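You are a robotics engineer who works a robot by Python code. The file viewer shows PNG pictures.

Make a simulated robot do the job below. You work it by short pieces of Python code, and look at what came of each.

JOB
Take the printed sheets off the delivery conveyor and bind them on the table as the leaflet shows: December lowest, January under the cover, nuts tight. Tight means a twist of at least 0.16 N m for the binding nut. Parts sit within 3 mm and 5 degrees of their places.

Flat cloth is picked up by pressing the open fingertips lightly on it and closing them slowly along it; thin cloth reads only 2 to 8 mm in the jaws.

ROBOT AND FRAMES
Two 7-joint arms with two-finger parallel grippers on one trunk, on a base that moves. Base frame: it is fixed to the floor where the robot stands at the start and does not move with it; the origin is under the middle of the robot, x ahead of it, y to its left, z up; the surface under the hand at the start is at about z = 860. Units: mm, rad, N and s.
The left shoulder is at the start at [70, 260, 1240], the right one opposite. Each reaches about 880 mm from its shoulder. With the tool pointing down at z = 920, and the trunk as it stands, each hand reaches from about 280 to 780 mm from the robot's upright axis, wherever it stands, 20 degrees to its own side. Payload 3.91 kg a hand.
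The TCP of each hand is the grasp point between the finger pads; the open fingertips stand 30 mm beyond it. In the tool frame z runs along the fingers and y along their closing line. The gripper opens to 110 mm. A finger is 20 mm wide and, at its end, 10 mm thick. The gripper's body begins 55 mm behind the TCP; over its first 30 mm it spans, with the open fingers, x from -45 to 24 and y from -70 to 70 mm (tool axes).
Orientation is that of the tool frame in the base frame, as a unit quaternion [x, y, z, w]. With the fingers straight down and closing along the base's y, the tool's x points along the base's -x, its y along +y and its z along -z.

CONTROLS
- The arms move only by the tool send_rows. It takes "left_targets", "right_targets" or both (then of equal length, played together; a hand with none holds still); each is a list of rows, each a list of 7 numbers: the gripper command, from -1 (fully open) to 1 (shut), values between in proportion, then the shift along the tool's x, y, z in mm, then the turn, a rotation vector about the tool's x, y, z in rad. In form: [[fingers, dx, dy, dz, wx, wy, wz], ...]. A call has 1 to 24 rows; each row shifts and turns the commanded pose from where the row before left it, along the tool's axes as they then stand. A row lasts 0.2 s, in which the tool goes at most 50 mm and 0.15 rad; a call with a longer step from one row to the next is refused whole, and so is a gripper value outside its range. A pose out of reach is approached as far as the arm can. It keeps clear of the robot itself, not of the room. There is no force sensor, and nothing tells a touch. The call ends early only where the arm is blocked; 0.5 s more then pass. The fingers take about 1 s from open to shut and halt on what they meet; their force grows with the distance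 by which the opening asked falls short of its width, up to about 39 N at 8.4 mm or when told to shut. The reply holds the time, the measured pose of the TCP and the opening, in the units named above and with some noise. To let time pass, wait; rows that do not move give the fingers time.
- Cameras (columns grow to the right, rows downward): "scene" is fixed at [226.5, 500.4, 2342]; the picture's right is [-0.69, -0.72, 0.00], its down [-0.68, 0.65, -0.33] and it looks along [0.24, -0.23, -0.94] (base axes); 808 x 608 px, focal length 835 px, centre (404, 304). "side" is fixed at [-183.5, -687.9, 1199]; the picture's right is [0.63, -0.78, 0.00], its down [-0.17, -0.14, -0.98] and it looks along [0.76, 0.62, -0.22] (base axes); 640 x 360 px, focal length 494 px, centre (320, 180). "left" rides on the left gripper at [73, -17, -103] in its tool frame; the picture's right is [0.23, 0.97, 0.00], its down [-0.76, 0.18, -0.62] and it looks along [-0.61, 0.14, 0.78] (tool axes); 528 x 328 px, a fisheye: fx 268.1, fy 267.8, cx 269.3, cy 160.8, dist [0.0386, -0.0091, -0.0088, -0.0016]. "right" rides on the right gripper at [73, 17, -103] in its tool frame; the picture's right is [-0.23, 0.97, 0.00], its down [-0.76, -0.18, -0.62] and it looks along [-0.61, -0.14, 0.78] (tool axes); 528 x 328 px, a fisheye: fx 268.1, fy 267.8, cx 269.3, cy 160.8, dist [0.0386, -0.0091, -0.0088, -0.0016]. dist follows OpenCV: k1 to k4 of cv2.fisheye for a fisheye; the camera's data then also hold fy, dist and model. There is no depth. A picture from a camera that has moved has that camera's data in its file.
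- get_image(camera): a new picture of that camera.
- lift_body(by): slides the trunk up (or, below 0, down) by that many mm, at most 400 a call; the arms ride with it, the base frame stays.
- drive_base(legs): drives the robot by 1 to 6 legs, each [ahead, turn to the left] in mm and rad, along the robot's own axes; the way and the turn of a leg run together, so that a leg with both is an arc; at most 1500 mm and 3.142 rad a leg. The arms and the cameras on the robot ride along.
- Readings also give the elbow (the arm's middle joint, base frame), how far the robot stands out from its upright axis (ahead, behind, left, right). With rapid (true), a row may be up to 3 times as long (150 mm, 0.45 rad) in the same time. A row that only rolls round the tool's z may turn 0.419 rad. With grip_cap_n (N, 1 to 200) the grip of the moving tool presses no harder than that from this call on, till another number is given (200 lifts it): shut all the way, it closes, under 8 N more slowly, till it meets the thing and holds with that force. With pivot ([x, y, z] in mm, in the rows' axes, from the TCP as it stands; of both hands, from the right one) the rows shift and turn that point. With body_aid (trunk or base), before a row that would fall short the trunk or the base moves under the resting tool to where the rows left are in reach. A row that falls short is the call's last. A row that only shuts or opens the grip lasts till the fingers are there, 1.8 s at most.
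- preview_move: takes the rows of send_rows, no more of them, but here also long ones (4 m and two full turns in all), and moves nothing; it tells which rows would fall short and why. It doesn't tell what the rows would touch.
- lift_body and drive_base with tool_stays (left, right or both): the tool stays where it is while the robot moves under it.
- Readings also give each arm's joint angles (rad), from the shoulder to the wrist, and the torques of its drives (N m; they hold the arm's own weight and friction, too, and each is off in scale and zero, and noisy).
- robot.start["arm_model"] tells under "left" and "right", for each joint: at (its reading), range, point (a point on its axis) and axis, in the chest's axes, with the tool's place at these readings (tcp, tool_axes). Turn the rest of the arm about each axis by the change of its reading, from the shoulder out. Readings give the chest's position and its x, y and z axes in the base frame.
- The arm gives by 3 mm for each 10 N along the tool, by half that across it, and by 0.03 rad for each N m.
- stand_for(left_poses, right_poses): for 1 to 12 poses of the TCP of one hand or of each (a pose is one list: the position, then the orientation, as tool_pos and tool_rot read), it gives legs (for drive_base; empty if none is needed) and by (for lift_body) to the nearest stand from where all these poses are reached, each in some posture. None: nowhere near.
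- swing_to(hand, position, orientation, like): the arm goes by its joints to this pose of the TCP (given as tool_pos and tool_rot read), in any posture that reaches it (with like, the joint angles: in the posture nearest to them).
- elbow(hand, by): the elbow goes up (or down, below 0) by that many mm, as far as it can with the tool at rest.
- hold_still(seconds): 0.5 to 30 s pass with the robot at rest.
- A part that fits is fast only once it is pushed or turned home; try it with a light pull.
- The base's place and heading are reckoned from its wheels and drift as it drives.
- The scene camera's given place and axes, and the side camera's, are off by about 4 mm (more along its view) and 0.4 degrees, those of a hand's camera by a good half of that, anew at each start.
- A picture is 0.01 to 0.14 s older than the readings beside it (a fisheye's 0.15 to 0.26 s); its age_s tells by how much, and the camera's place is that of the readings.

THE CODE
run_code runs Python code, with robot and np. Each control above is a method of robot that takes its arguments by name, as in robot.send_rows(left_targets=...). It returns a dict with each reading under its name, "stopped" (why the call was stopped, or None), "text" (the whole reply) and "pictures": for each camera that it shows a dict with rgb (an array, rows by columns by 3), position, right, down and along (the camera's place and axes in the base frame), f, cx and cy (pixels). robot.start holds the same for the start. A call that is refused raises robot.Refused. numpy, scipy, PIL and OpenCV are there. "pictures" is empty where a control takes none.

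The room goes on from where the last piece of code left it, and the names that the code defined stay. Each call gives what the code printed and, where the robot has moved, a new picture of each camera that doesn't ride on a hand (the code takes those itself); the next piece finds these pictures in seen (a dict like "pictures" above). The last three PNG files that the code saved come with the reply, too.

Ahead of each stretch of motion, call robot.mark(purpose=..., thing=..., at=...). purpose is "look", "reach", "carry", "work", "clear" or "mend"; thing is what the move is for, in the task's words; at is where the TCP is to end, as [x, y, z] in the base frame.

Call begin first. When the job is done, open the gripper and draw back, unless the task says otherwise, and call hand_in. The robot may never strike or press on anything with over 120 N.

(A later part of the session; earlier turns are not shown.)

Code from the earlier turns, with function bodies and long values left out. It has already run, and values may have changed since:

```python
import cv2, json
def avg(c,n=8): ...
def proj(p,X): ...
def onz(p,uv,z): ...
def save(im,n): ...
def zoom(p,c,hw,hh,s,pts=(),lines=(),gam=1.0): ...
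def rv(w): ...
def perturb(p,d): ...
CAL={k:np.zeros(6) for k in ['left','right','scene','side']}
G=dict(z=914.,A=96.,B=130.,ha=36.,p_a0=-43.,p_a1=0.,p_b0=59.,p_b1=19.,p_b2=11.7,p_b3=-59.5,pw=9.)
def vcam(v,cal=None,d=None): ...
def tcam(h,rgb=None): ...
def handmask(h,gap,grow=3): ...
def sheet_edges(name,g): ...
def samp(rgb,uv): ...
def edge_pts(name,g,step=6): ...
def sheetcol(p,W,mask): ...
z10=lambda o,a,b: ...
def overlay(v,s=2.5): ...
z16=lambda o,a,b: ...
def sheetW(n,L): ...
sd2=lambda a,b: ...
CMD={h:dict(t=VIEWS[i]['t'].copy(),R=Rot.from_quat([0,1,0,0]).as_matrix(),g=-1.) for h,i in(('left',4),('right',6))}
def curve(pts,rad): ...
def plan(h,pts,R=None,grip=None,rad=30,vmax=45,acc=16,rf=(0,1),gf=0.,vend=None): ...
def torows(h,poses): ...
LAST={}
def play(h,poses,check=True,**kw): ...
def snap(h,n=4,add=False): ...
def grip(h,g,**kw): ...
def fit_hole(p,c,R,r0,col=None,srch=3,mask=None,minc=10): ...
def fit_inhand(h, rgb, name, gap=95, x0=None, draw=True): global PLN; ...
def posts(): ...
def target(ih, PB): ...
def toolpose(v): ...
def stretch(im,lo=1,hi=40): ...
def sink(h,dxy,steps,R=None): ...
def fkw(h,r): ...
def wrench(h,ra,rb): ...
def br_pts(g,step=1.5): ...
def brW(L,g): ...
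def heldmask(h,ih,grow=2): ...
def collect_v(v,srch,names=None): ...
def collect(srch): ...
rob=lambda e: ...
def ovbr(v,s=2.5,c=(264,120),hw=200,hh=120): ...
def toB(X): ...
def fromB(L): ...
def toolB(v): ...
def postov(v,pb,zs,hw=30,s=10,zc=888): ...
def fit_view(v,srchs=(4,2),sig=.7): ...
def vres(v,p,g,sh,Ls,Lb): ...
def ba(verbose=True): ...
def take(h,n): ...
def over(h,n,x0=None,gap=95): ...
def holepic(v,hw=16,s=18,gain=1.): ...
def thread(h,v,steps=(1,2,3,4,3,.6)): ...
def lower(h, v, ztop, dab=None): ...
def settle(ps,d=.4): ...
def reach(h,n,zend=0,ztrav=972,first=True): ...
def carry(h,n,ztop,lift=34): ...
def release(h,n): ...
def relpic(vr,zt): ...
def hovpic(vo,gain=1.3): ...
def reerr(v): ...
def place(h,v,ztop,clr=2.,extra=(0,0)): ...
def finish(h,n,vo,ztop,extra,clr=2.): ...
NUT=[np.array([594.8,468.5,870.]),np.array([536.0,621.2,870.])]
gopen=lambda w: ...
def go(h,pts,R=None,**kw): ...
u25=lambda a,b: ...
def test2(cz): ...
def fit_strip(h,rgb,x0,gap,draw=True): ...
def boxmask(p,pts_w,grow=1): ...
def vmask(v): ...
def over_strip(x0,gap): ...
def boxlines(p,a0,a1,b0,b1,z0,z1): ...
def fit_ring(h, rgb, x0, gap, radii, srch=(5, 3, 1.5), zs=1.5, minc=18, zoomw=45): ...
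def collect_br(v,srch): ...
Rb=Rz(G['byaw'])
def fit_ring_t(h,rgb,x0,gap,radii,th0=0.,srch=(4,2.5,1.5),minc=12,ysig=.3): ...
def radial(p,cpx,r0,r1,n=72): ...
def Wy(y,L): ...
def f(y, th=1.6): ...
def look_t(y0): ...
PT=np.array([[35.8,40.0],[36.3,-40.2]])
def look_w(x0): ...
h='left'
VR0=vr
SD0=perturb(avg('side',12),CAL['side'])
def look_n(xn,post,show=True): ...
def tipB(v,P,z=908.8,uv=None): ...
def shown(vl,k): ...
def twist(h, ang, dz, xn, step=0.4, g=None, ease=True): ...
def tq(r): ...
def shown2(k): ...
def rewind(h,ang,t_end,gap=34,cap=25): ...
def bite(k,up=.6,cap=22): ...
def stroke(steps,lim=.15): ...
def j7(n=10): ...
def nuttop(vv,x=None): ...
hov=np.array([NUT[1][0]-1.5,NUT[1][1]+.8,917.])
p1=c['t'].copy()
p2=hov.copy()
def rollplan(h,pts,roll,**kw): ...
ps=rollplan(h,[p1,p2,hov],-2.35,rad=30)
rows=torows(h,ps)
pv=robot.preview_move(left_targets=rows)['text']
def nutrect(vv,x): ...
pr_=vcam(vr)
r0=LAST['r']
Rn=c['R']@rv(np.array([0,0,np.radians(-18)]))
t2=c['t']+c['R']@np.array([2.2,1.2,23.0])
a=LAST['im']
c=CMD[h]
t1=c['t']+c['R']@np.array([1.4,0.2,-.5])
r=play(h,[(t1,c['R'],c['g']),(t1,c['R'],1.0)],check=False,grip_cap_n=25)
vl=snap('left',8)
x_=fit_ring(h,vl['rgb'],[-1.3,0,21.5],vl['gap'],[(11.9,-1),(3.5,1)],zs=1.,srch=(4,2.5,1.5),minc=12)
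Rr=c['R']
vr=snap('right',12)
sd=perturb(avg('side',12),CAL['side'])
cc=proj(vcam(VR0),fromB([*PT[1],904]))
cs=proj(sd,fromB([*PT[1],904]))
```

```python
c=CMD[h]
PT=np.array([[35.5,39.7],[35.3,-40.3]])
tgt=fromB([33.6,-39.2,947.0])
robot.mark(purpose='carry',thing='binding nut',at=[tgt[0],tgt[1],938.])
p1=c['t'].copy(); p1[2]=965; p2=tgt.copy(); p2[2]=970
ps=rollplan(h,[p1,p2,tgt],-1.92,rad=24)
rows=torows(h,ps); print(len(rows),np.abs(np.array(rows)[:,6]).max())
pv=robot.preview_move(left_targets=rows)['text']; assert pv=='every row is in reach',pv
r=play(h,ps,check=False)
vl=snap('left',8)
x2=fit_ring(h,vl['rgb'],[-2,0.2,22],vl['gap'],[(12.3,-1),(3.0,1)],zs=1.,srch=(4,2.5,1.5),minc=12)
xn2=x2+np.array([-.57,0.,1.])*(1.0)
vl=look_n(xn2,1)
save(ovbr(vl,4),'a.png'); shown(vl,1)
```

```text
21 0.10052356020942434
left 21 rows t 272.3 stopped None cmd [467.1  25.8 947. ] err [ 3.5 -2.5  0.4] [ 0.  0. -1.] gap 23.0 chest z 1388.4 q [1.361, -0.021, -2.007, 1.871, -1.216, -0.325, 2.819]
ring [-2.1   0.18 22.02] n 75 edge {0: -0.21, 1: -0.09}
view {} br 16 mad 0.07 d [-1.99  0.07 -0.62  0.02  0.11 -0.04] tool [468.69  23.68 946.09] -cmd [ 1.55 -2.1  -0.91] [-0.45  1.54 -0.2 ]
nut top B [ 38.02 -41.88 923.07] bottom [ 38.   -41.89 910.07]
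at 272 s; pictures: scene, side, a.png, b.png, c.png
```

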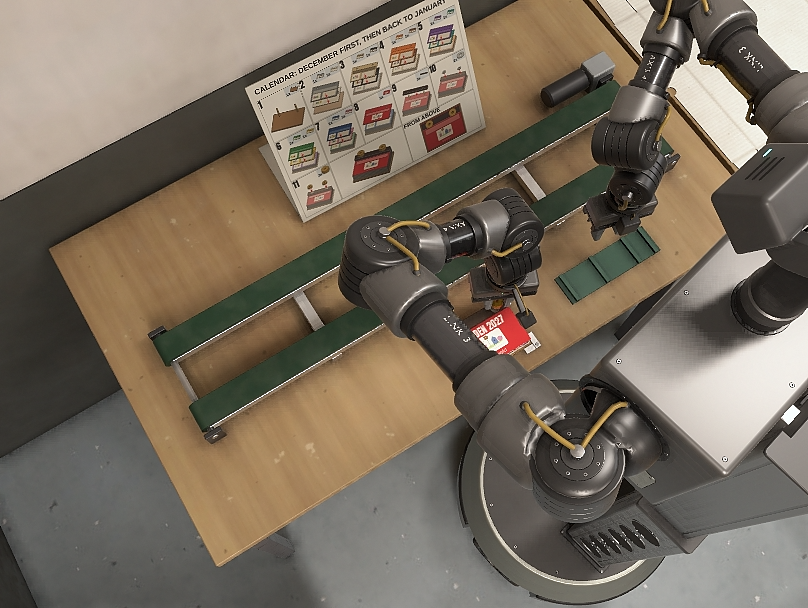

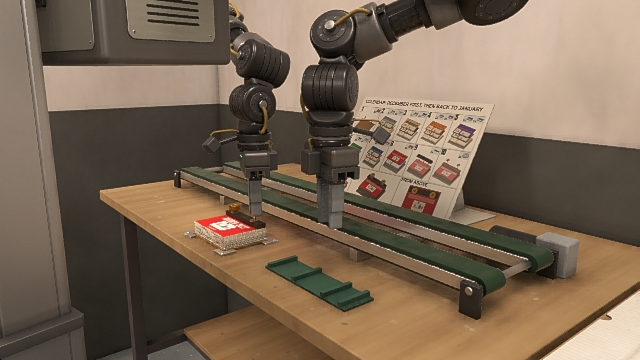

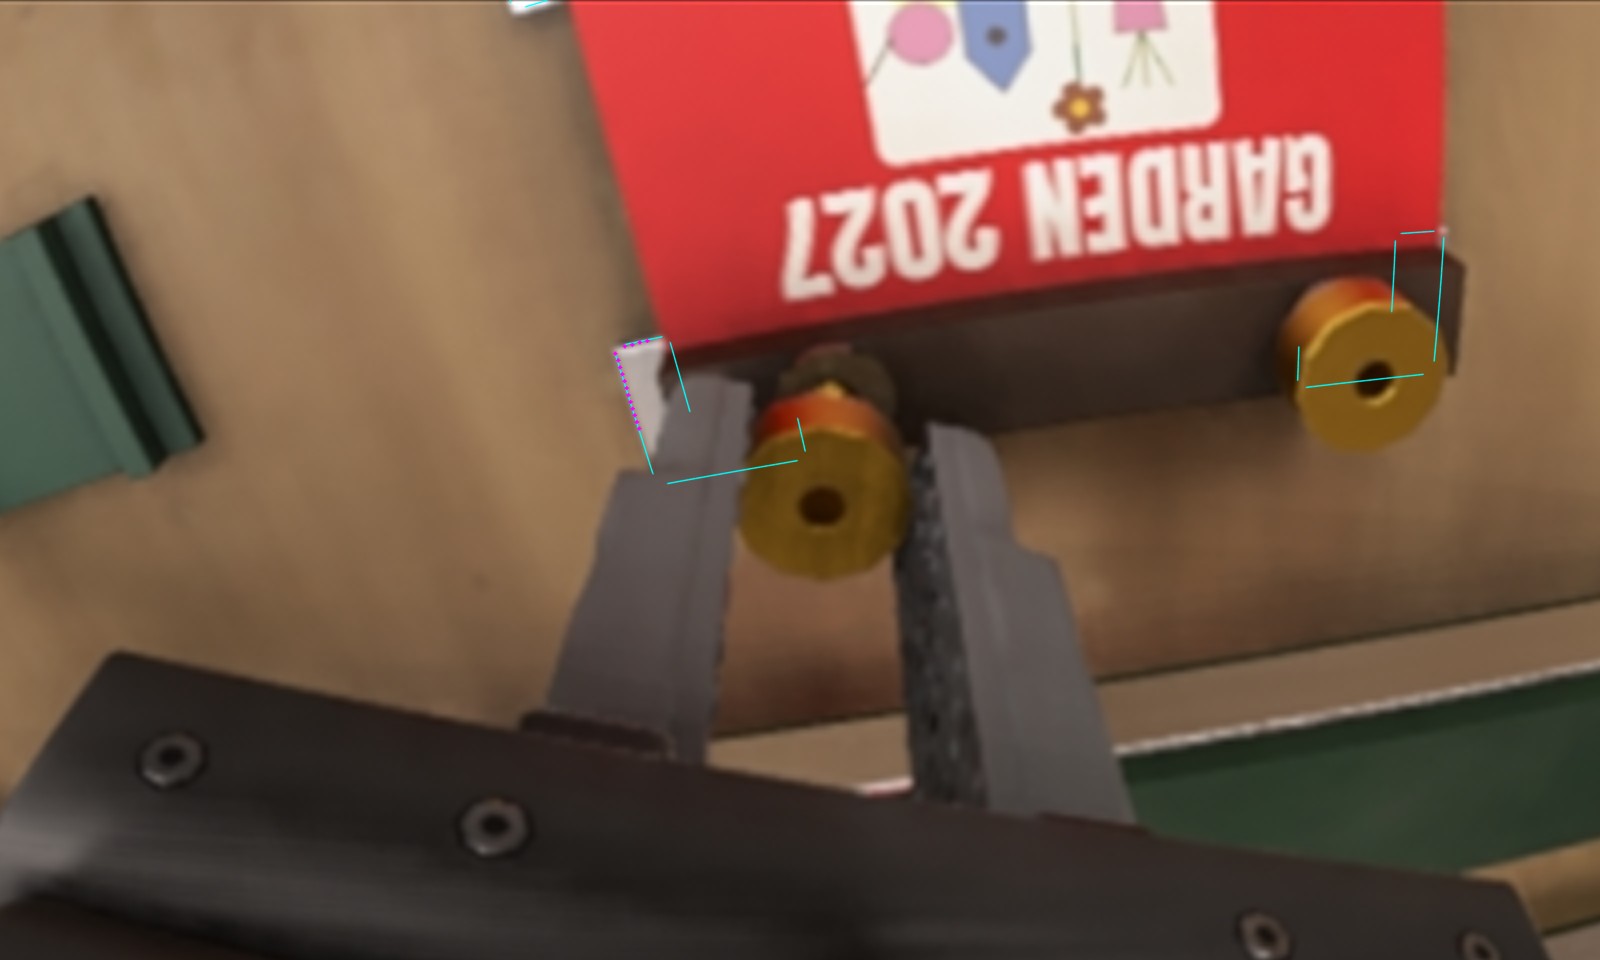

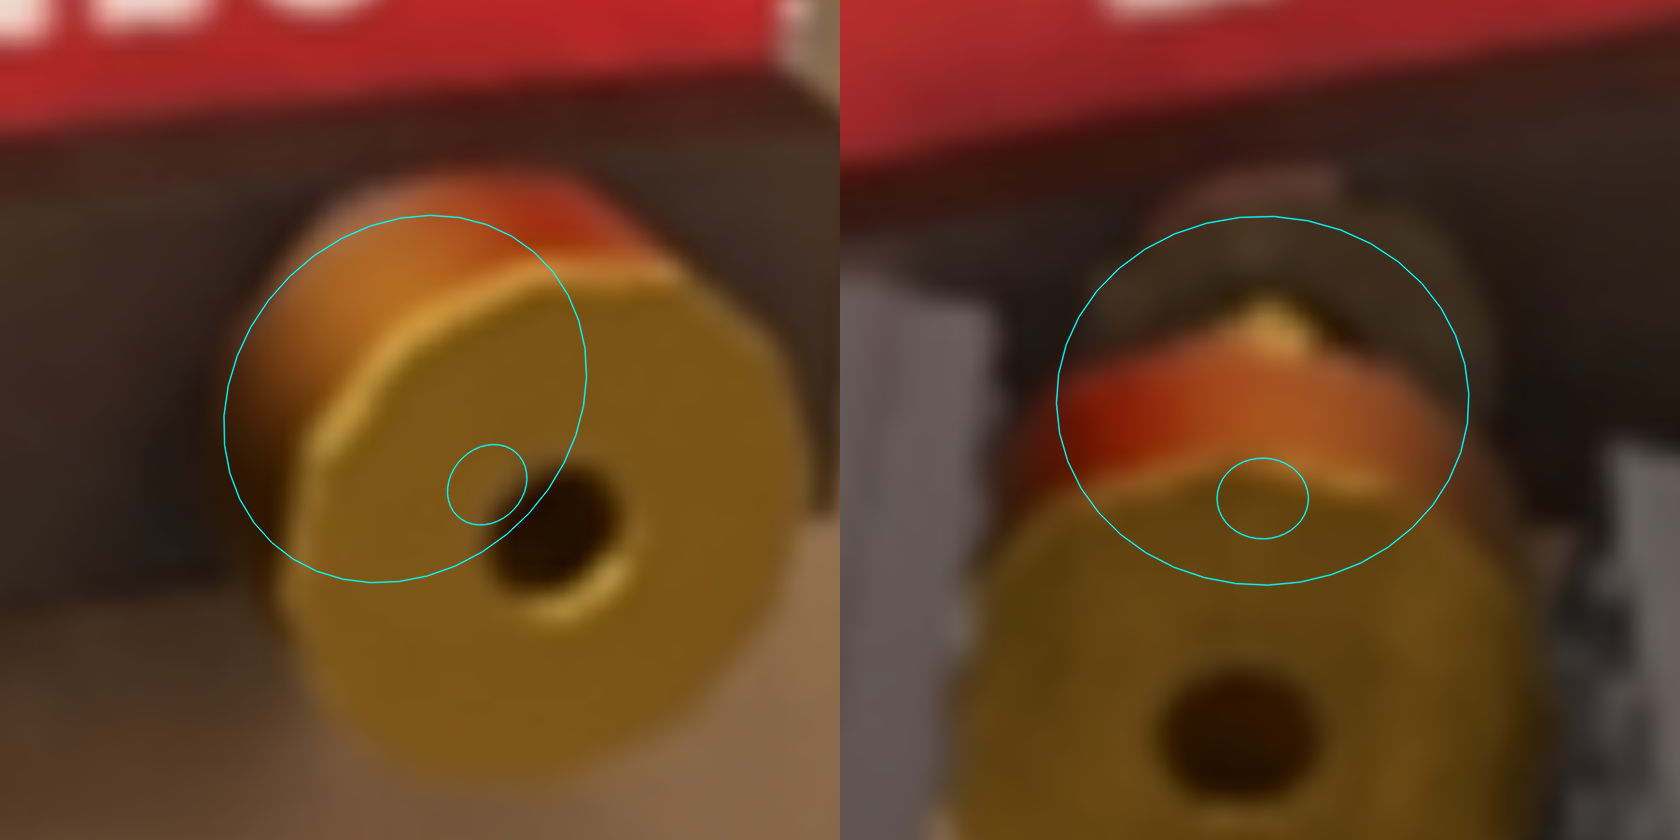

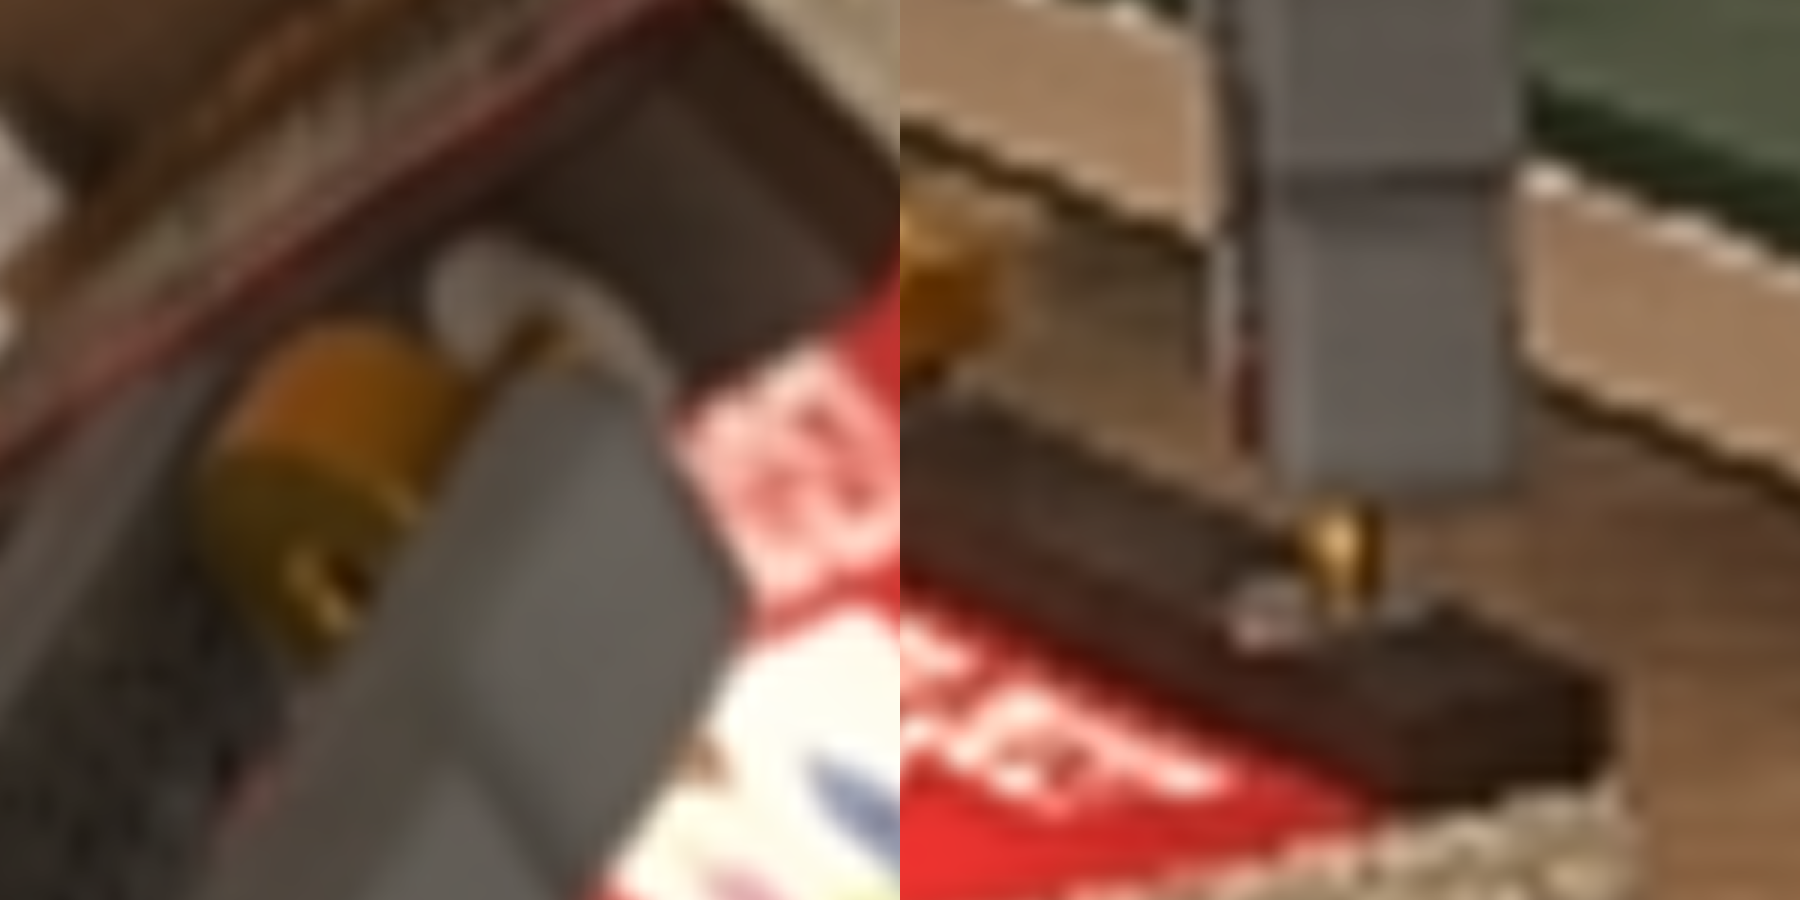

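```python
pl=vcam(vl); im,o=zoom(pl,proj(pl,fromB([*PT[0],902])),30,30,14)
for z in(912,913): print(toB(onz(pl,np.array(o)+(np.array([556,533])+.5)/14-.5,z)))
r1=LAST['r']
d=(Rb@np.array([-2.5,1.8,0]))[:2]
r=play(h,sink(h,d,[0.2,0.3]),check=False); print(wrench(h,r,r1))
vl=look_n(xn2,1); shown(vl,1)
```

```text
[ 36.52  41.64 912.  ]
[ 35.99  41.14 913.  ]
left 2 rows t 273.0 stopped None cmd [465.1  28.1 946.5] err [ 4.4 -1.3 -1. ] [2.5 1.3 9.1] gap 23.0 chest z 1388.5 q [1.356, -0.014, -2.009, 1.876, -1.216, -0.332, 2.827]
[-0.32 -0.86  0.37  0.23  0.05 -0.06]
view {} br 18 mad 0.08 d [-2.89 -1.5   0.39 -0.09  0.16 -0.07] tool [466.29  25.43 946.08] -cmd [ 1.22 -2.63 -0.42] [1.26 2.88 7.58]
nut top B [ 35.28 -40.62 923.05] bottom [ 35.24 -40.61 910.05]
at 273 s; pictures: scene, side, b.png, c.png
```

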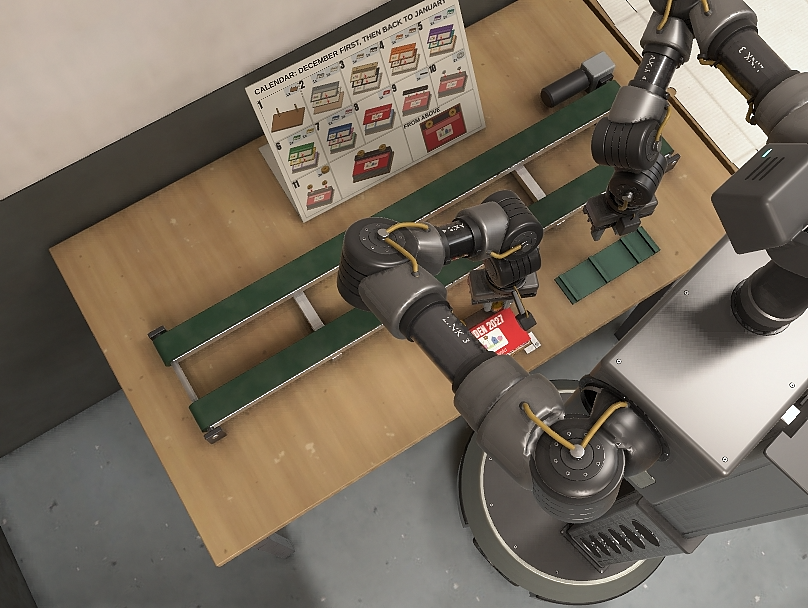

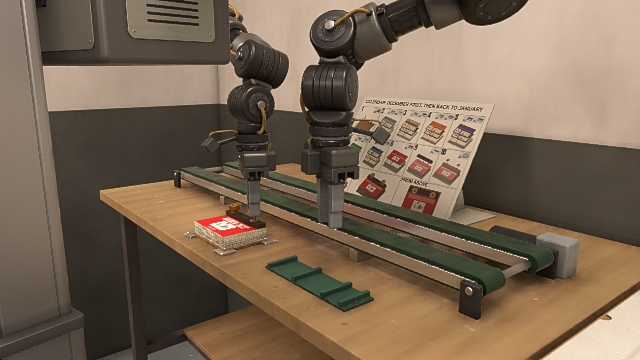

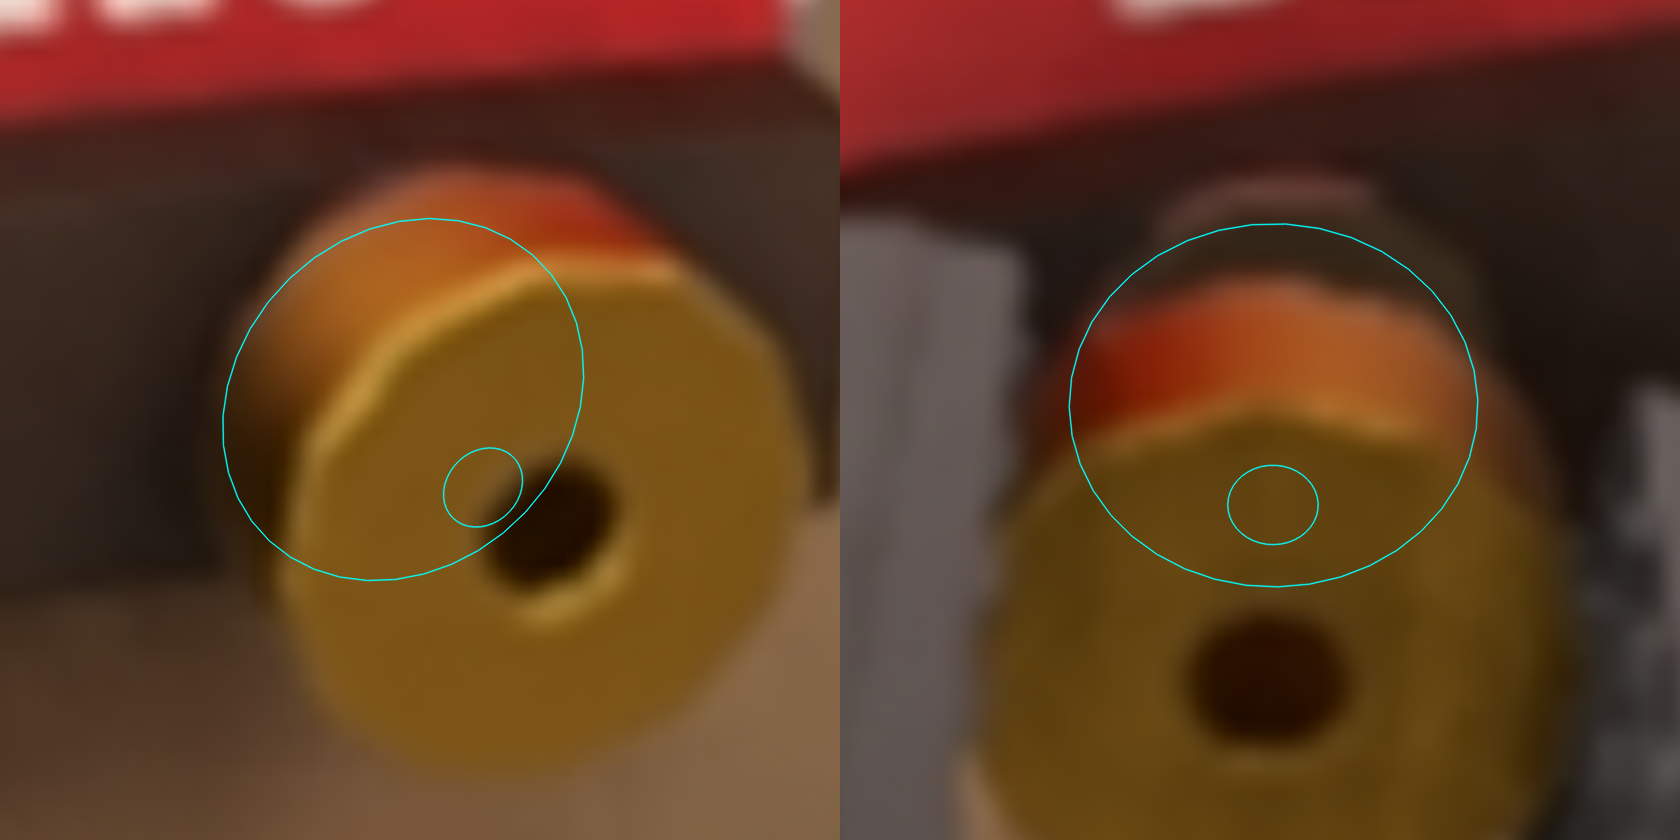

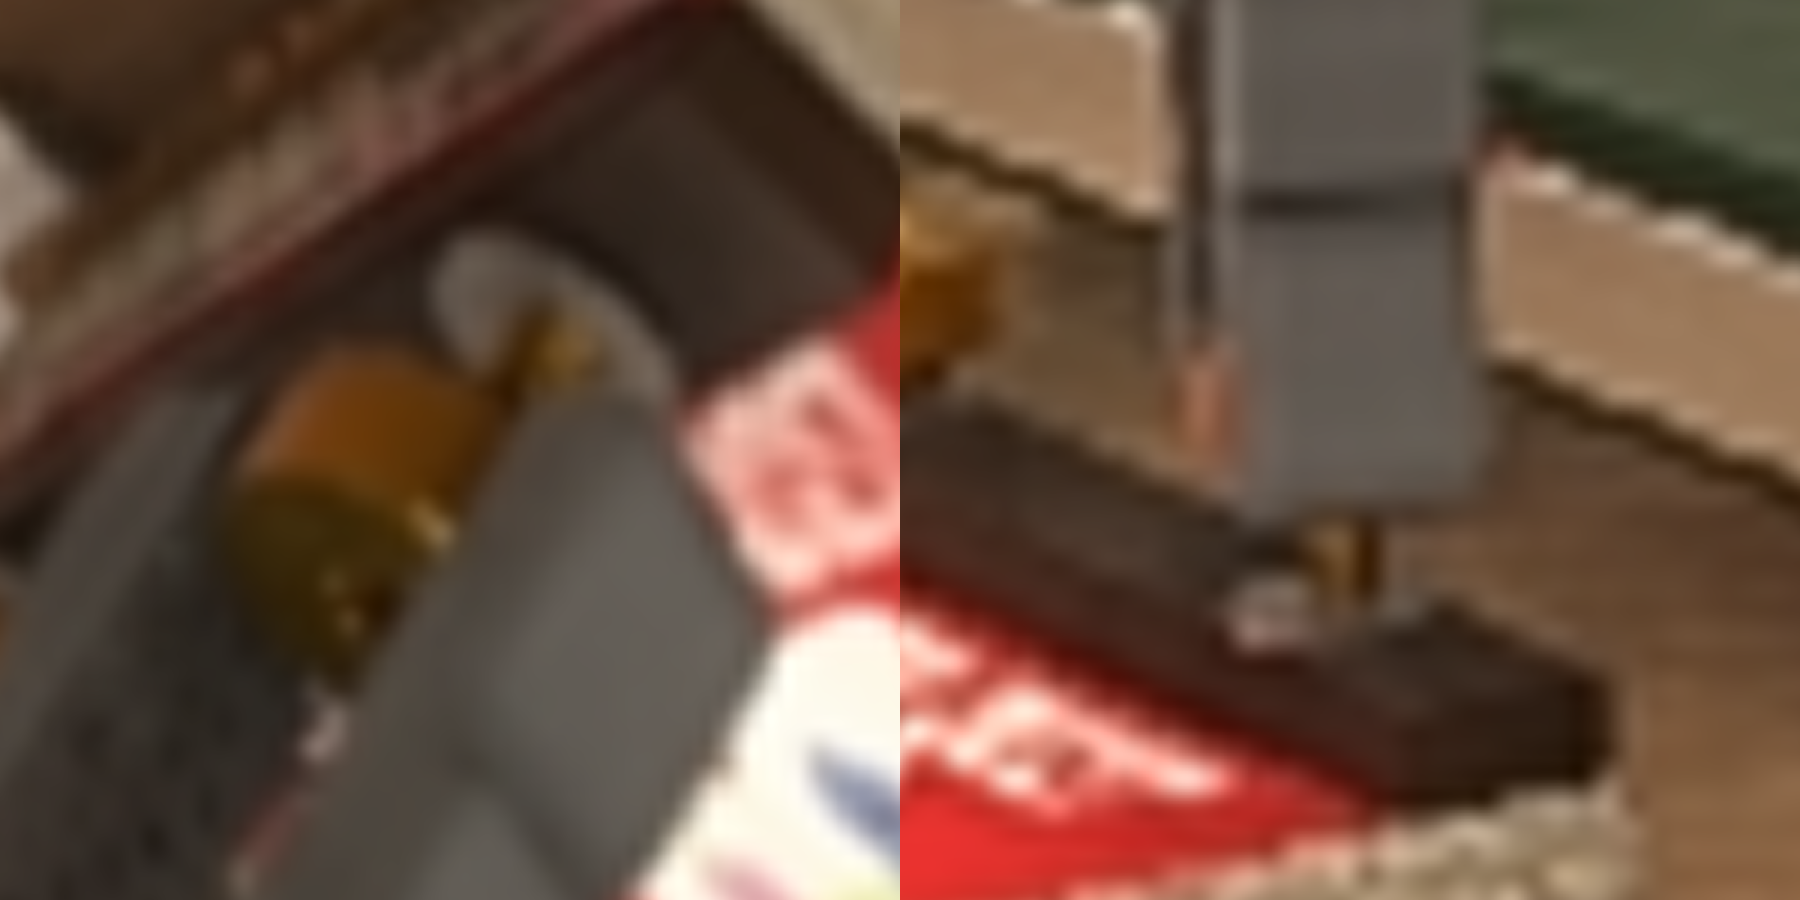

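```python
rfree=LAST['r']
d=(Rb@np.array([0.3,0.8,0]))[:2]
r=play(h,sink(h,d,[0.9,1.9,2.0,0]),check=False); tq(r)
w=wrench(h,r,rfree)
vl=look_n(xn2,1)
if w[2]<3:
    r=play(h,sink(h,np.zeros(2),[1.5,1.4,0]),check=False); tq(r)
    vl=look_n(xn2,1)
shown(vl,1)
```

```text
left 4 rows t 274.0 stopped None cmd [465.5  28.8 941.7] err [ 3.6 -0.9 -1.5] [ 1.9 -0.6  9.1] gap 22.3 chest z 1388.5 q [1.349, -0.014, -2.014, 1.869, -1.211, -0.339, 2.819]
force [1.2 1.1 0.2] j7 torque -0.05 j7 2.819  a turn about the tool's z of: [5.934, -0.175]
view {} br 17 mad 0.11 d [-2.22 -0.81  0.71 -0.06  0.12 -0.03] tool [466.53  27.33 941.19] -cmd [ 1.01 -1.44 -0.51] [0.79 0.57 7.59]
nut top B [ 35.18 -38.7  918.16] bottom [ 35.17 -38.69 905.16]
left 3 rows t 274.7 stopped None cmd [465.5  28.8 938.8] err [ 3.5 -1.   1.3] [ 1.9 -0.6  9.1] gap 22.3 chest z 1388.5 q [1.347, -0.012, -2.014, 1.869, -1.211, -0.34, 2.817]
force [ 2.1 -0.1  7.7] j7 torque -0.03 j7 2.817  a turn about the tool's z of: [5.934, -0.175]
view {} br 17 mad 0.13 d [-2.15 -0.77  0.71 -0.06  0.12 -0.02] tool [466.49  27.32 941.11] -cmd [ 0.97 -1.46  2.31] [ 0.69 -0.22  7.52]
nut top B [ 35.17 -38.72 918.09] bottom [ 35.17 -38.71 905.09]
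at 275 s; pictures: scene, side, b.png, c.png
```

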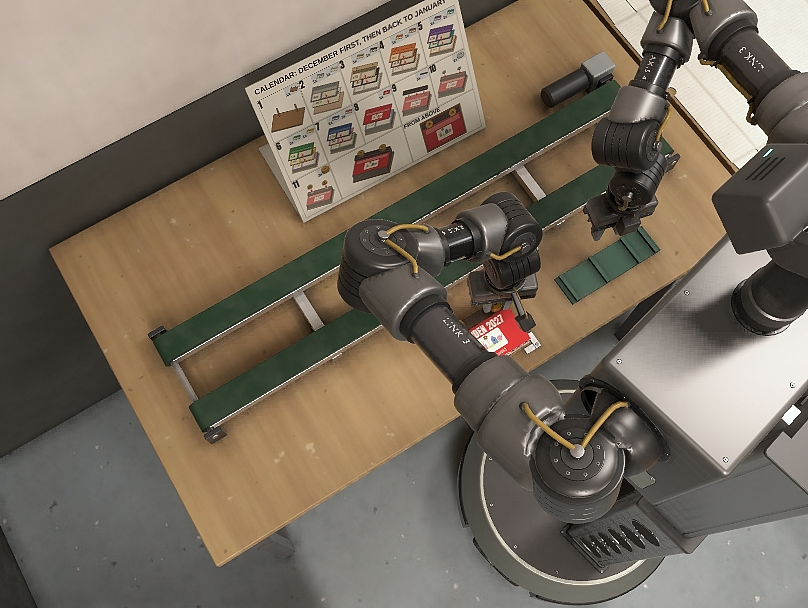

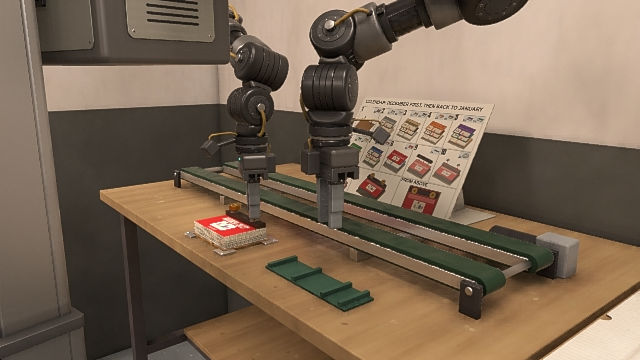

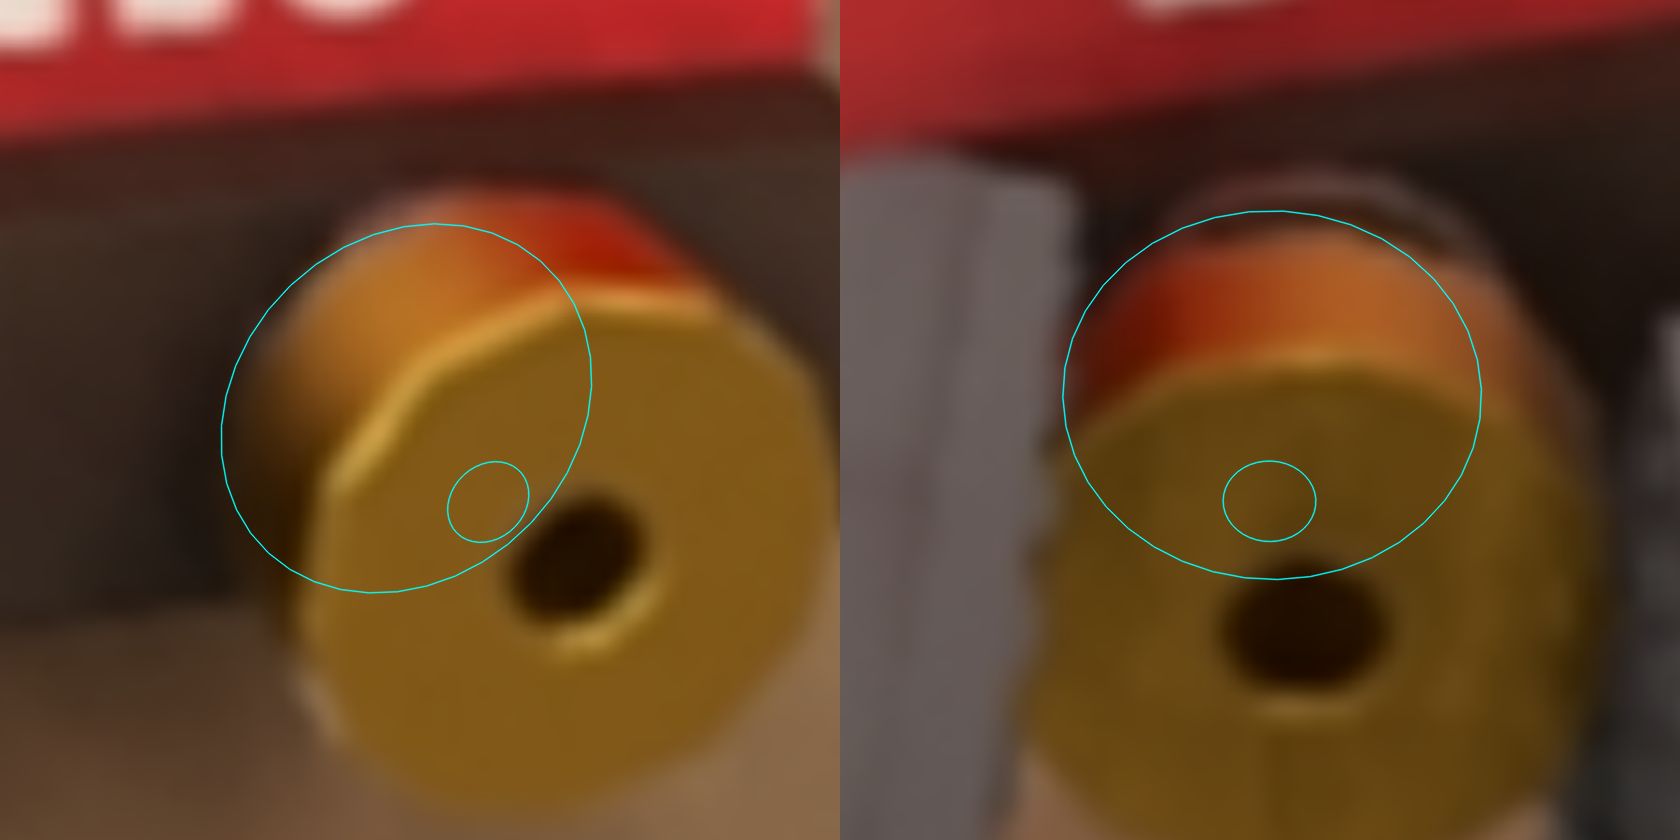

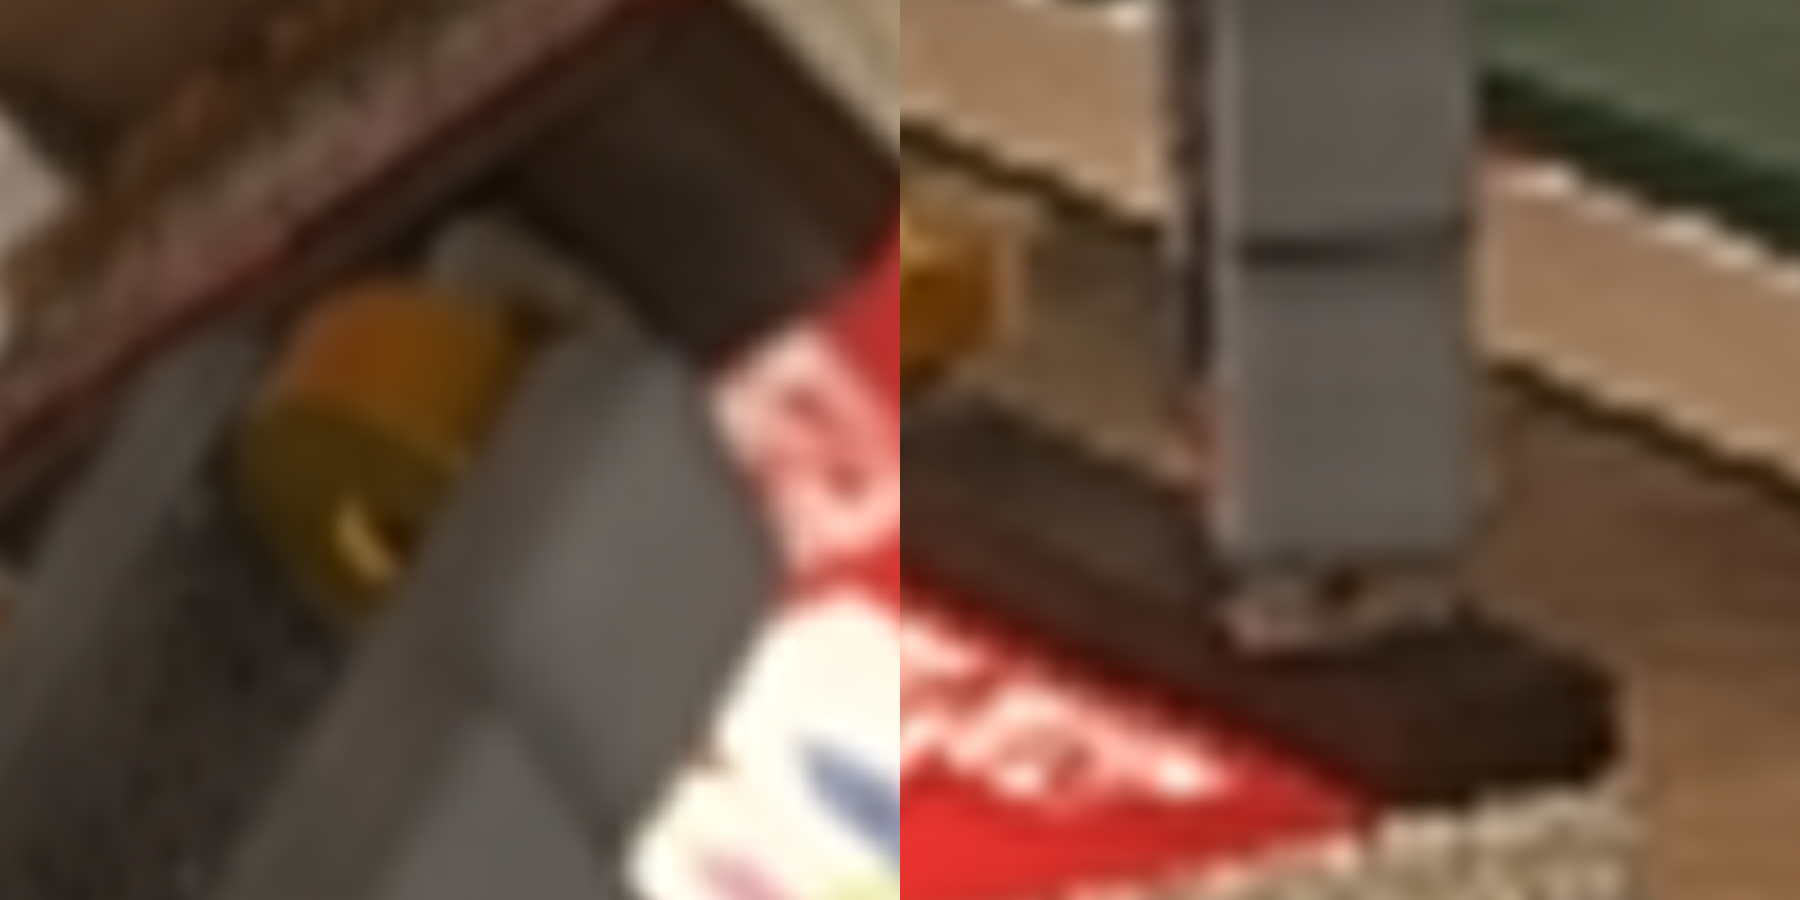

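```python
robot.mark(purpose='work',thing='binding nut',at=(CMD[h]['t']-[0,0,3]).tolist())
r=play(h,twist(h,5.6,0.4,[-.3,0],step=.415),check='show'); tq(r); print(fkw('left',r)[0])
NV=[]
def bite(k,up=.6,cap=25,flats=10):
    r=rewind(h,flats*np.pi/6,CMD[h]['t']+[0,0,up]); tq(r)
    NV.append(snap('right',10))
    vl=snap('left',8)
    x_=fit_ring(h,vl['rgb'],[-1.5,0,21.],vl['gap'],[(12.3,-1),(3.0,1)],zs=1.0,srch=(4,2.5,1.5),minc=12)
    cc=proj(vcam(VR0),fromB([*PT[k],912]))
    save(np.hstack([zoom(vcam(q),cc,20,20,15)[0] for q in NV[-3:]]),'a.png')
    c=CMD[h]
    t1=c['t']+c['R']@np.array([np.clip((x_[0]+1.3)*.6,-1,1),np.clip((x_[1]-.2)*.8,-1,1),0.])
    r=play(h,[(t1,c['R'],1.0)],check=False,grip_cap_n=cap); tq(r)
bite(1,up=0.2)
r=play(h,twist(h,10*np.pi/6,1.2,[0,0],step=.415),check='show'); tq(r); print(fkw('left',r)[0])
vl=shown2(1)
```

```text
every row is in reach
left 14 rows t 278.0 stopped None cmd [465.5  28.6 938.4] err [ 2.2 -2.7  0.5] [-3.9 -2.1 10.1] gap 22.3 chest z 1389.9 q [1.494, -0.11, -2.241, 1.888, -0.951, -0.267, -2.71]
force [-3.2 -0.   7. ] j7 torque -0.11 j7 -2.71  a turn about the tool's z of: [0.349, -5.76]
[467.85  26.43 939.67]
every row is in reach
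left 14 rows t 281.6 stopped None cmd [465.5  28.6 938.6] err [ 2.8 -1.8 -0.5] [ 0.8 -2.7  9.6] gap 34.4 chest z 1389.6 q [1.319, -0.003, -1.991, 1.857, -1.237, -0.358, 2.44]
force [ 0.5  1.8 -1.5] j7 torque 0.0 j7 2.44  a turn about the tool's z of: [5.585, -0.524]
ring [-3.55  0.84 20.46] n 94 edge {0: 0.02, 1: -0.18}
left 1 rows t 282.5 stopped None cmd [466.4  28.  938.6] err [ 3.2 -2.  -1.5] [ 1.8 -1.   3.3] gap 23.7 chest z 1389.6 q [1.319, -0.005, -1.99, 1.852, -1.237, -0.356, 2.431]
force [0.9 2.2 0.5] j7 torque -0.06 j7 2.431  a turn about the tool's z of: [5.585, -0.524]
every row is in reach
left 13 rows t 285.6 stopped None cmd [466.4  28.  937.4] err [ 3.1 -0.9 -0.2] [2.  0.1 4. ] gap 23.9 chest z 1391.4 q [1.484, -0.113, -2.246, 1.869, -0.949, -0.264, -2.728]
force [-2.6  0.5  5. ] j7 torque -0.06 j7 -2.728  a turn about the tool's z of: [0.349, -5.76]
[469.3   25.93 936.37]
at 286 s; pictures: scene, side, a.png, c.png, l.png
```

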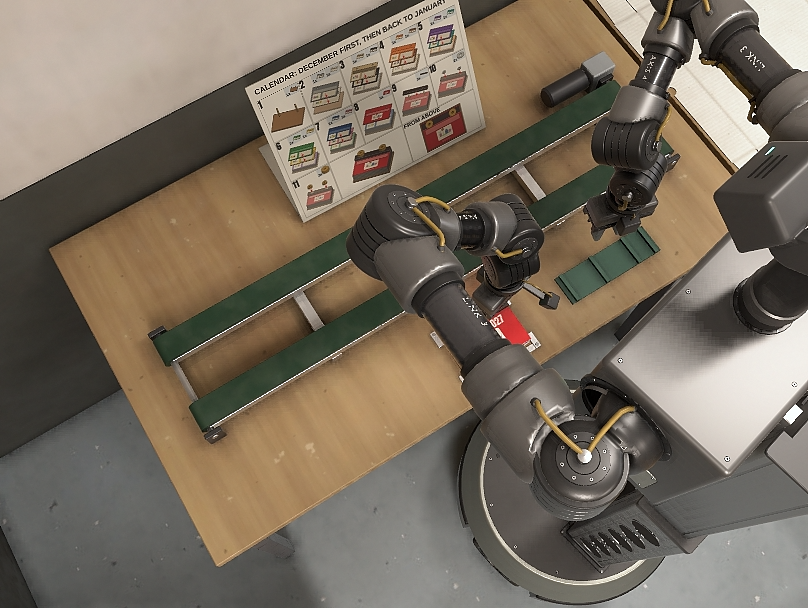

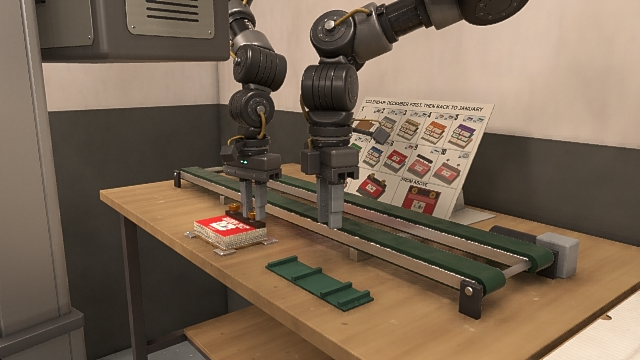

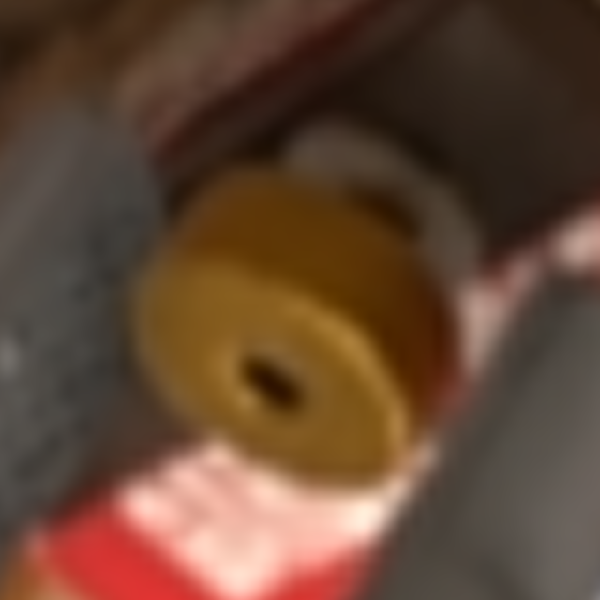

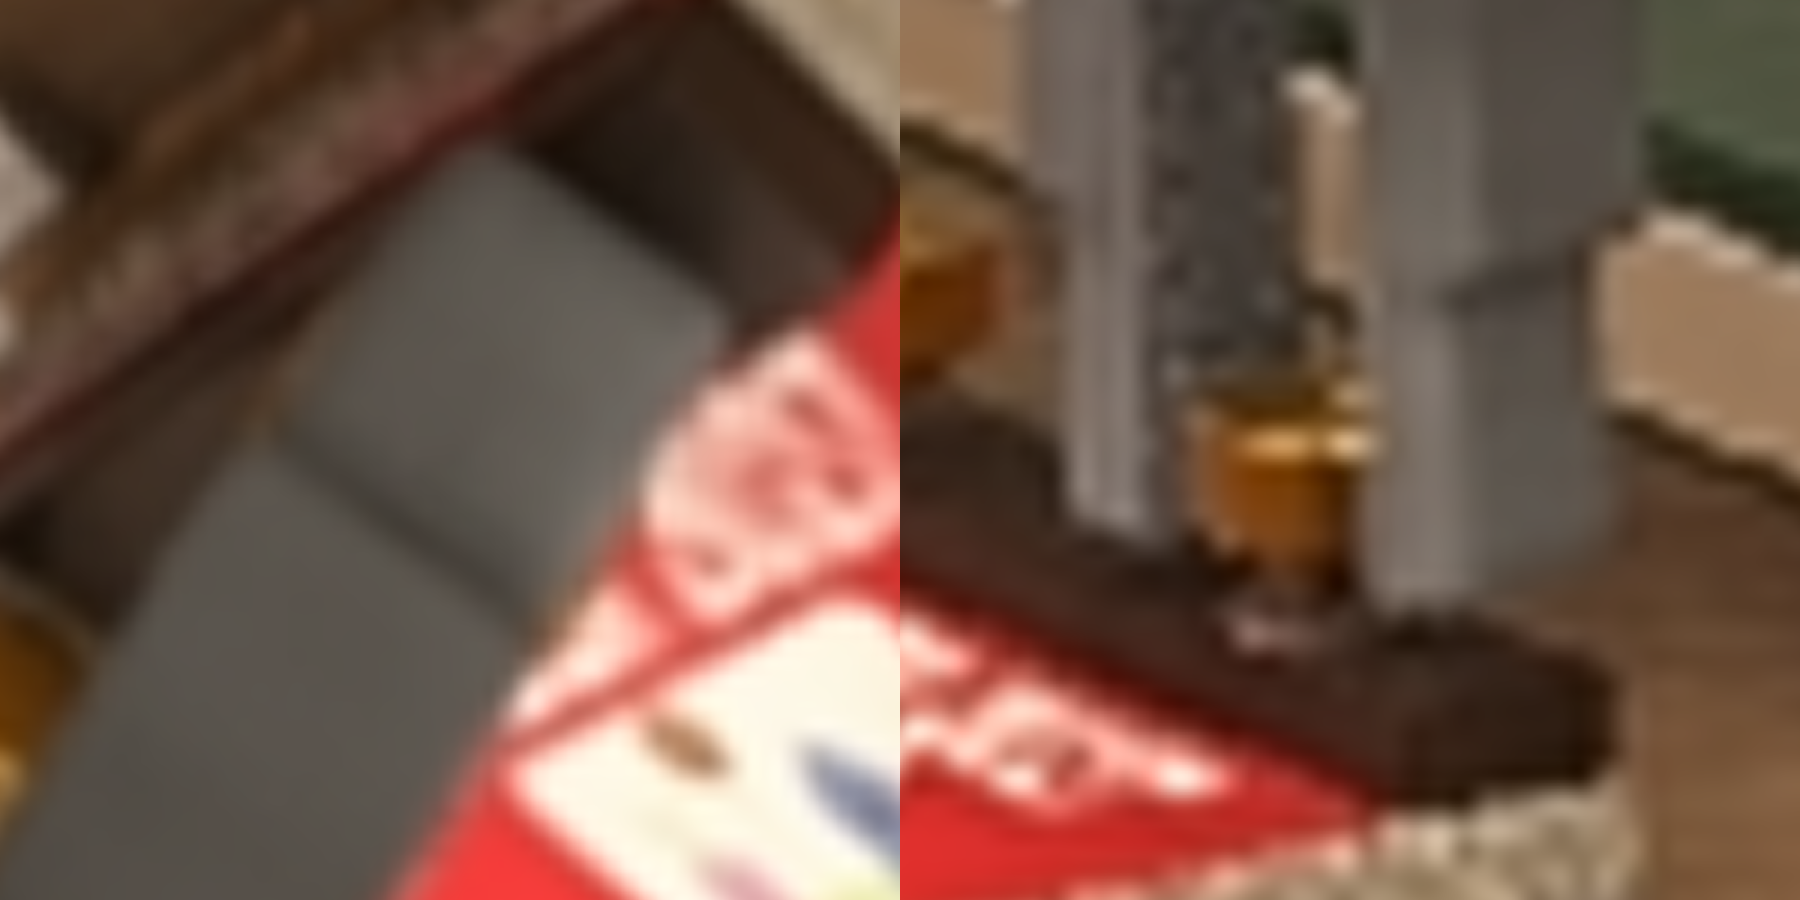

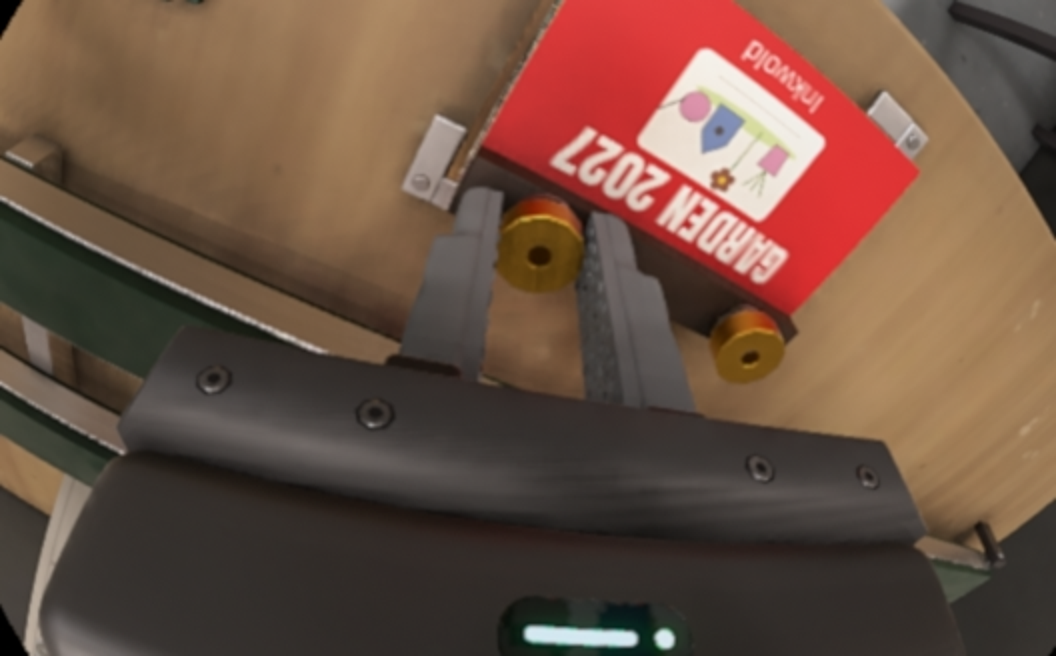

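```python
for i in range(2):
    bite(1,up=0.7)
    r=play(h,twist(h,10*np.pi/6,1.4,[0,0],step=.415),check='show'); tq(r); print(fkw('left',r)[0])
    if r['left_joint torques'][6]<-.16: print('twist rose'); break
vl=shown2(1)
```

```text
every row is in reach
left 14 rows t 289.1 stopped None cmd [466.4  28.  938.1] err [ 3.2 -1.4 -1.1] [ 2.6 -3.7 10.5] gap 33.7 chest z 1390.2 q [1.299, 0.002, -1.97, 1.845, -1.26, -0.372, 2.426]
force [ 1.7  0.7 -1.4] j7 torque 0.01 j7 2.426  a turn about the tool's z of: [5.585, -0.524]
ring [-2.64  0.93 20.52] n 94 edge {0: -0.0, 1: -0.16}
left 1 rows t 290.0 stopped None cmd [467.4  27.7 938.1] err [ 2.5 -2.2 -1.1] [ 0.8 -2.7  1.6] gap 23.9 chest z 1390.2 q [1.299, 0.002, -1.97, 1.843, -1.258, -0.37, 2.416]
force [0.1 2.1 0.6] j7 torque -0.04 j7 2.416  a turn about the tool's z of: [5.585, -0.524]
every row is in reach
left 13 rows t 293.1 stopped None cmd [467.4  27.7 936.7] err [ 1.8 -3.3 -0.6] [0. 0. 4.] gap 23.8 chest z 1388.2 q [1.478, -0.105, -2.229, 1.873, -0.965, -0.267, -2.733]
force [-1.2  0.6  1.8] j7 torque -0.07 j7 -2.733  a turn about the tool's z of: [0.349, -5.76]
[468.42  25.25 934.98]
every row is in reach
left 14 rows t 296.6 stopped None cmd [467.4  27.7 937.4] err [ 1.5 -3.3 -1.4] [ 1.8 -1.   7.8] gap 34.1 chest z 1391.4 q [1.321, -0.012, -2.012, 1.841, -1.211, -0.356, 2.428]
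force [ 0.7 -0.2 -1.6] j7 torque -0.04 j7 2.428  a turn about the tool's z of: [5.585, -0.524]
ring [-2.76  0.12 20.37] n 95 edge {0: 0.04, 1: -0.13}
left 1 rows t 297.7 stopped None cmd [467.8  26.9 937.4] err [ 1.4 -2.8 -1.5] [ 2.6 -3.7 10.5] gap 22.0 chest z 1391.3 q [1.321, -0.012, -2.011, 1.838, -1.213, -0.356, 2.428]
force [ 1.1  1.7 -0.4] j7 torque -0.02 j7 2.428  a turn about the tool's z of: [5.585, -0.524]
every row is in reach
left 13 rows t 300.8 stopped None cmd [467.8  26.9 936. ] err [ 2.3 -0.9 -0.7] [ 0.1 -2.   4. ] gap 22.2 chest z 1394.5 q [1.464, -0.108, -2.238, 1.854, -0.962, -0.274, -2.744]
force [-0.5  0.7  1.3] j7 torque -0.08 j7 -2.744  a turn about the tool's z of: [0.349, -5.76]
[469.75  25.66 934.52]
at 301 s; pictures: scene, side, a.png, c.png, l.png
```

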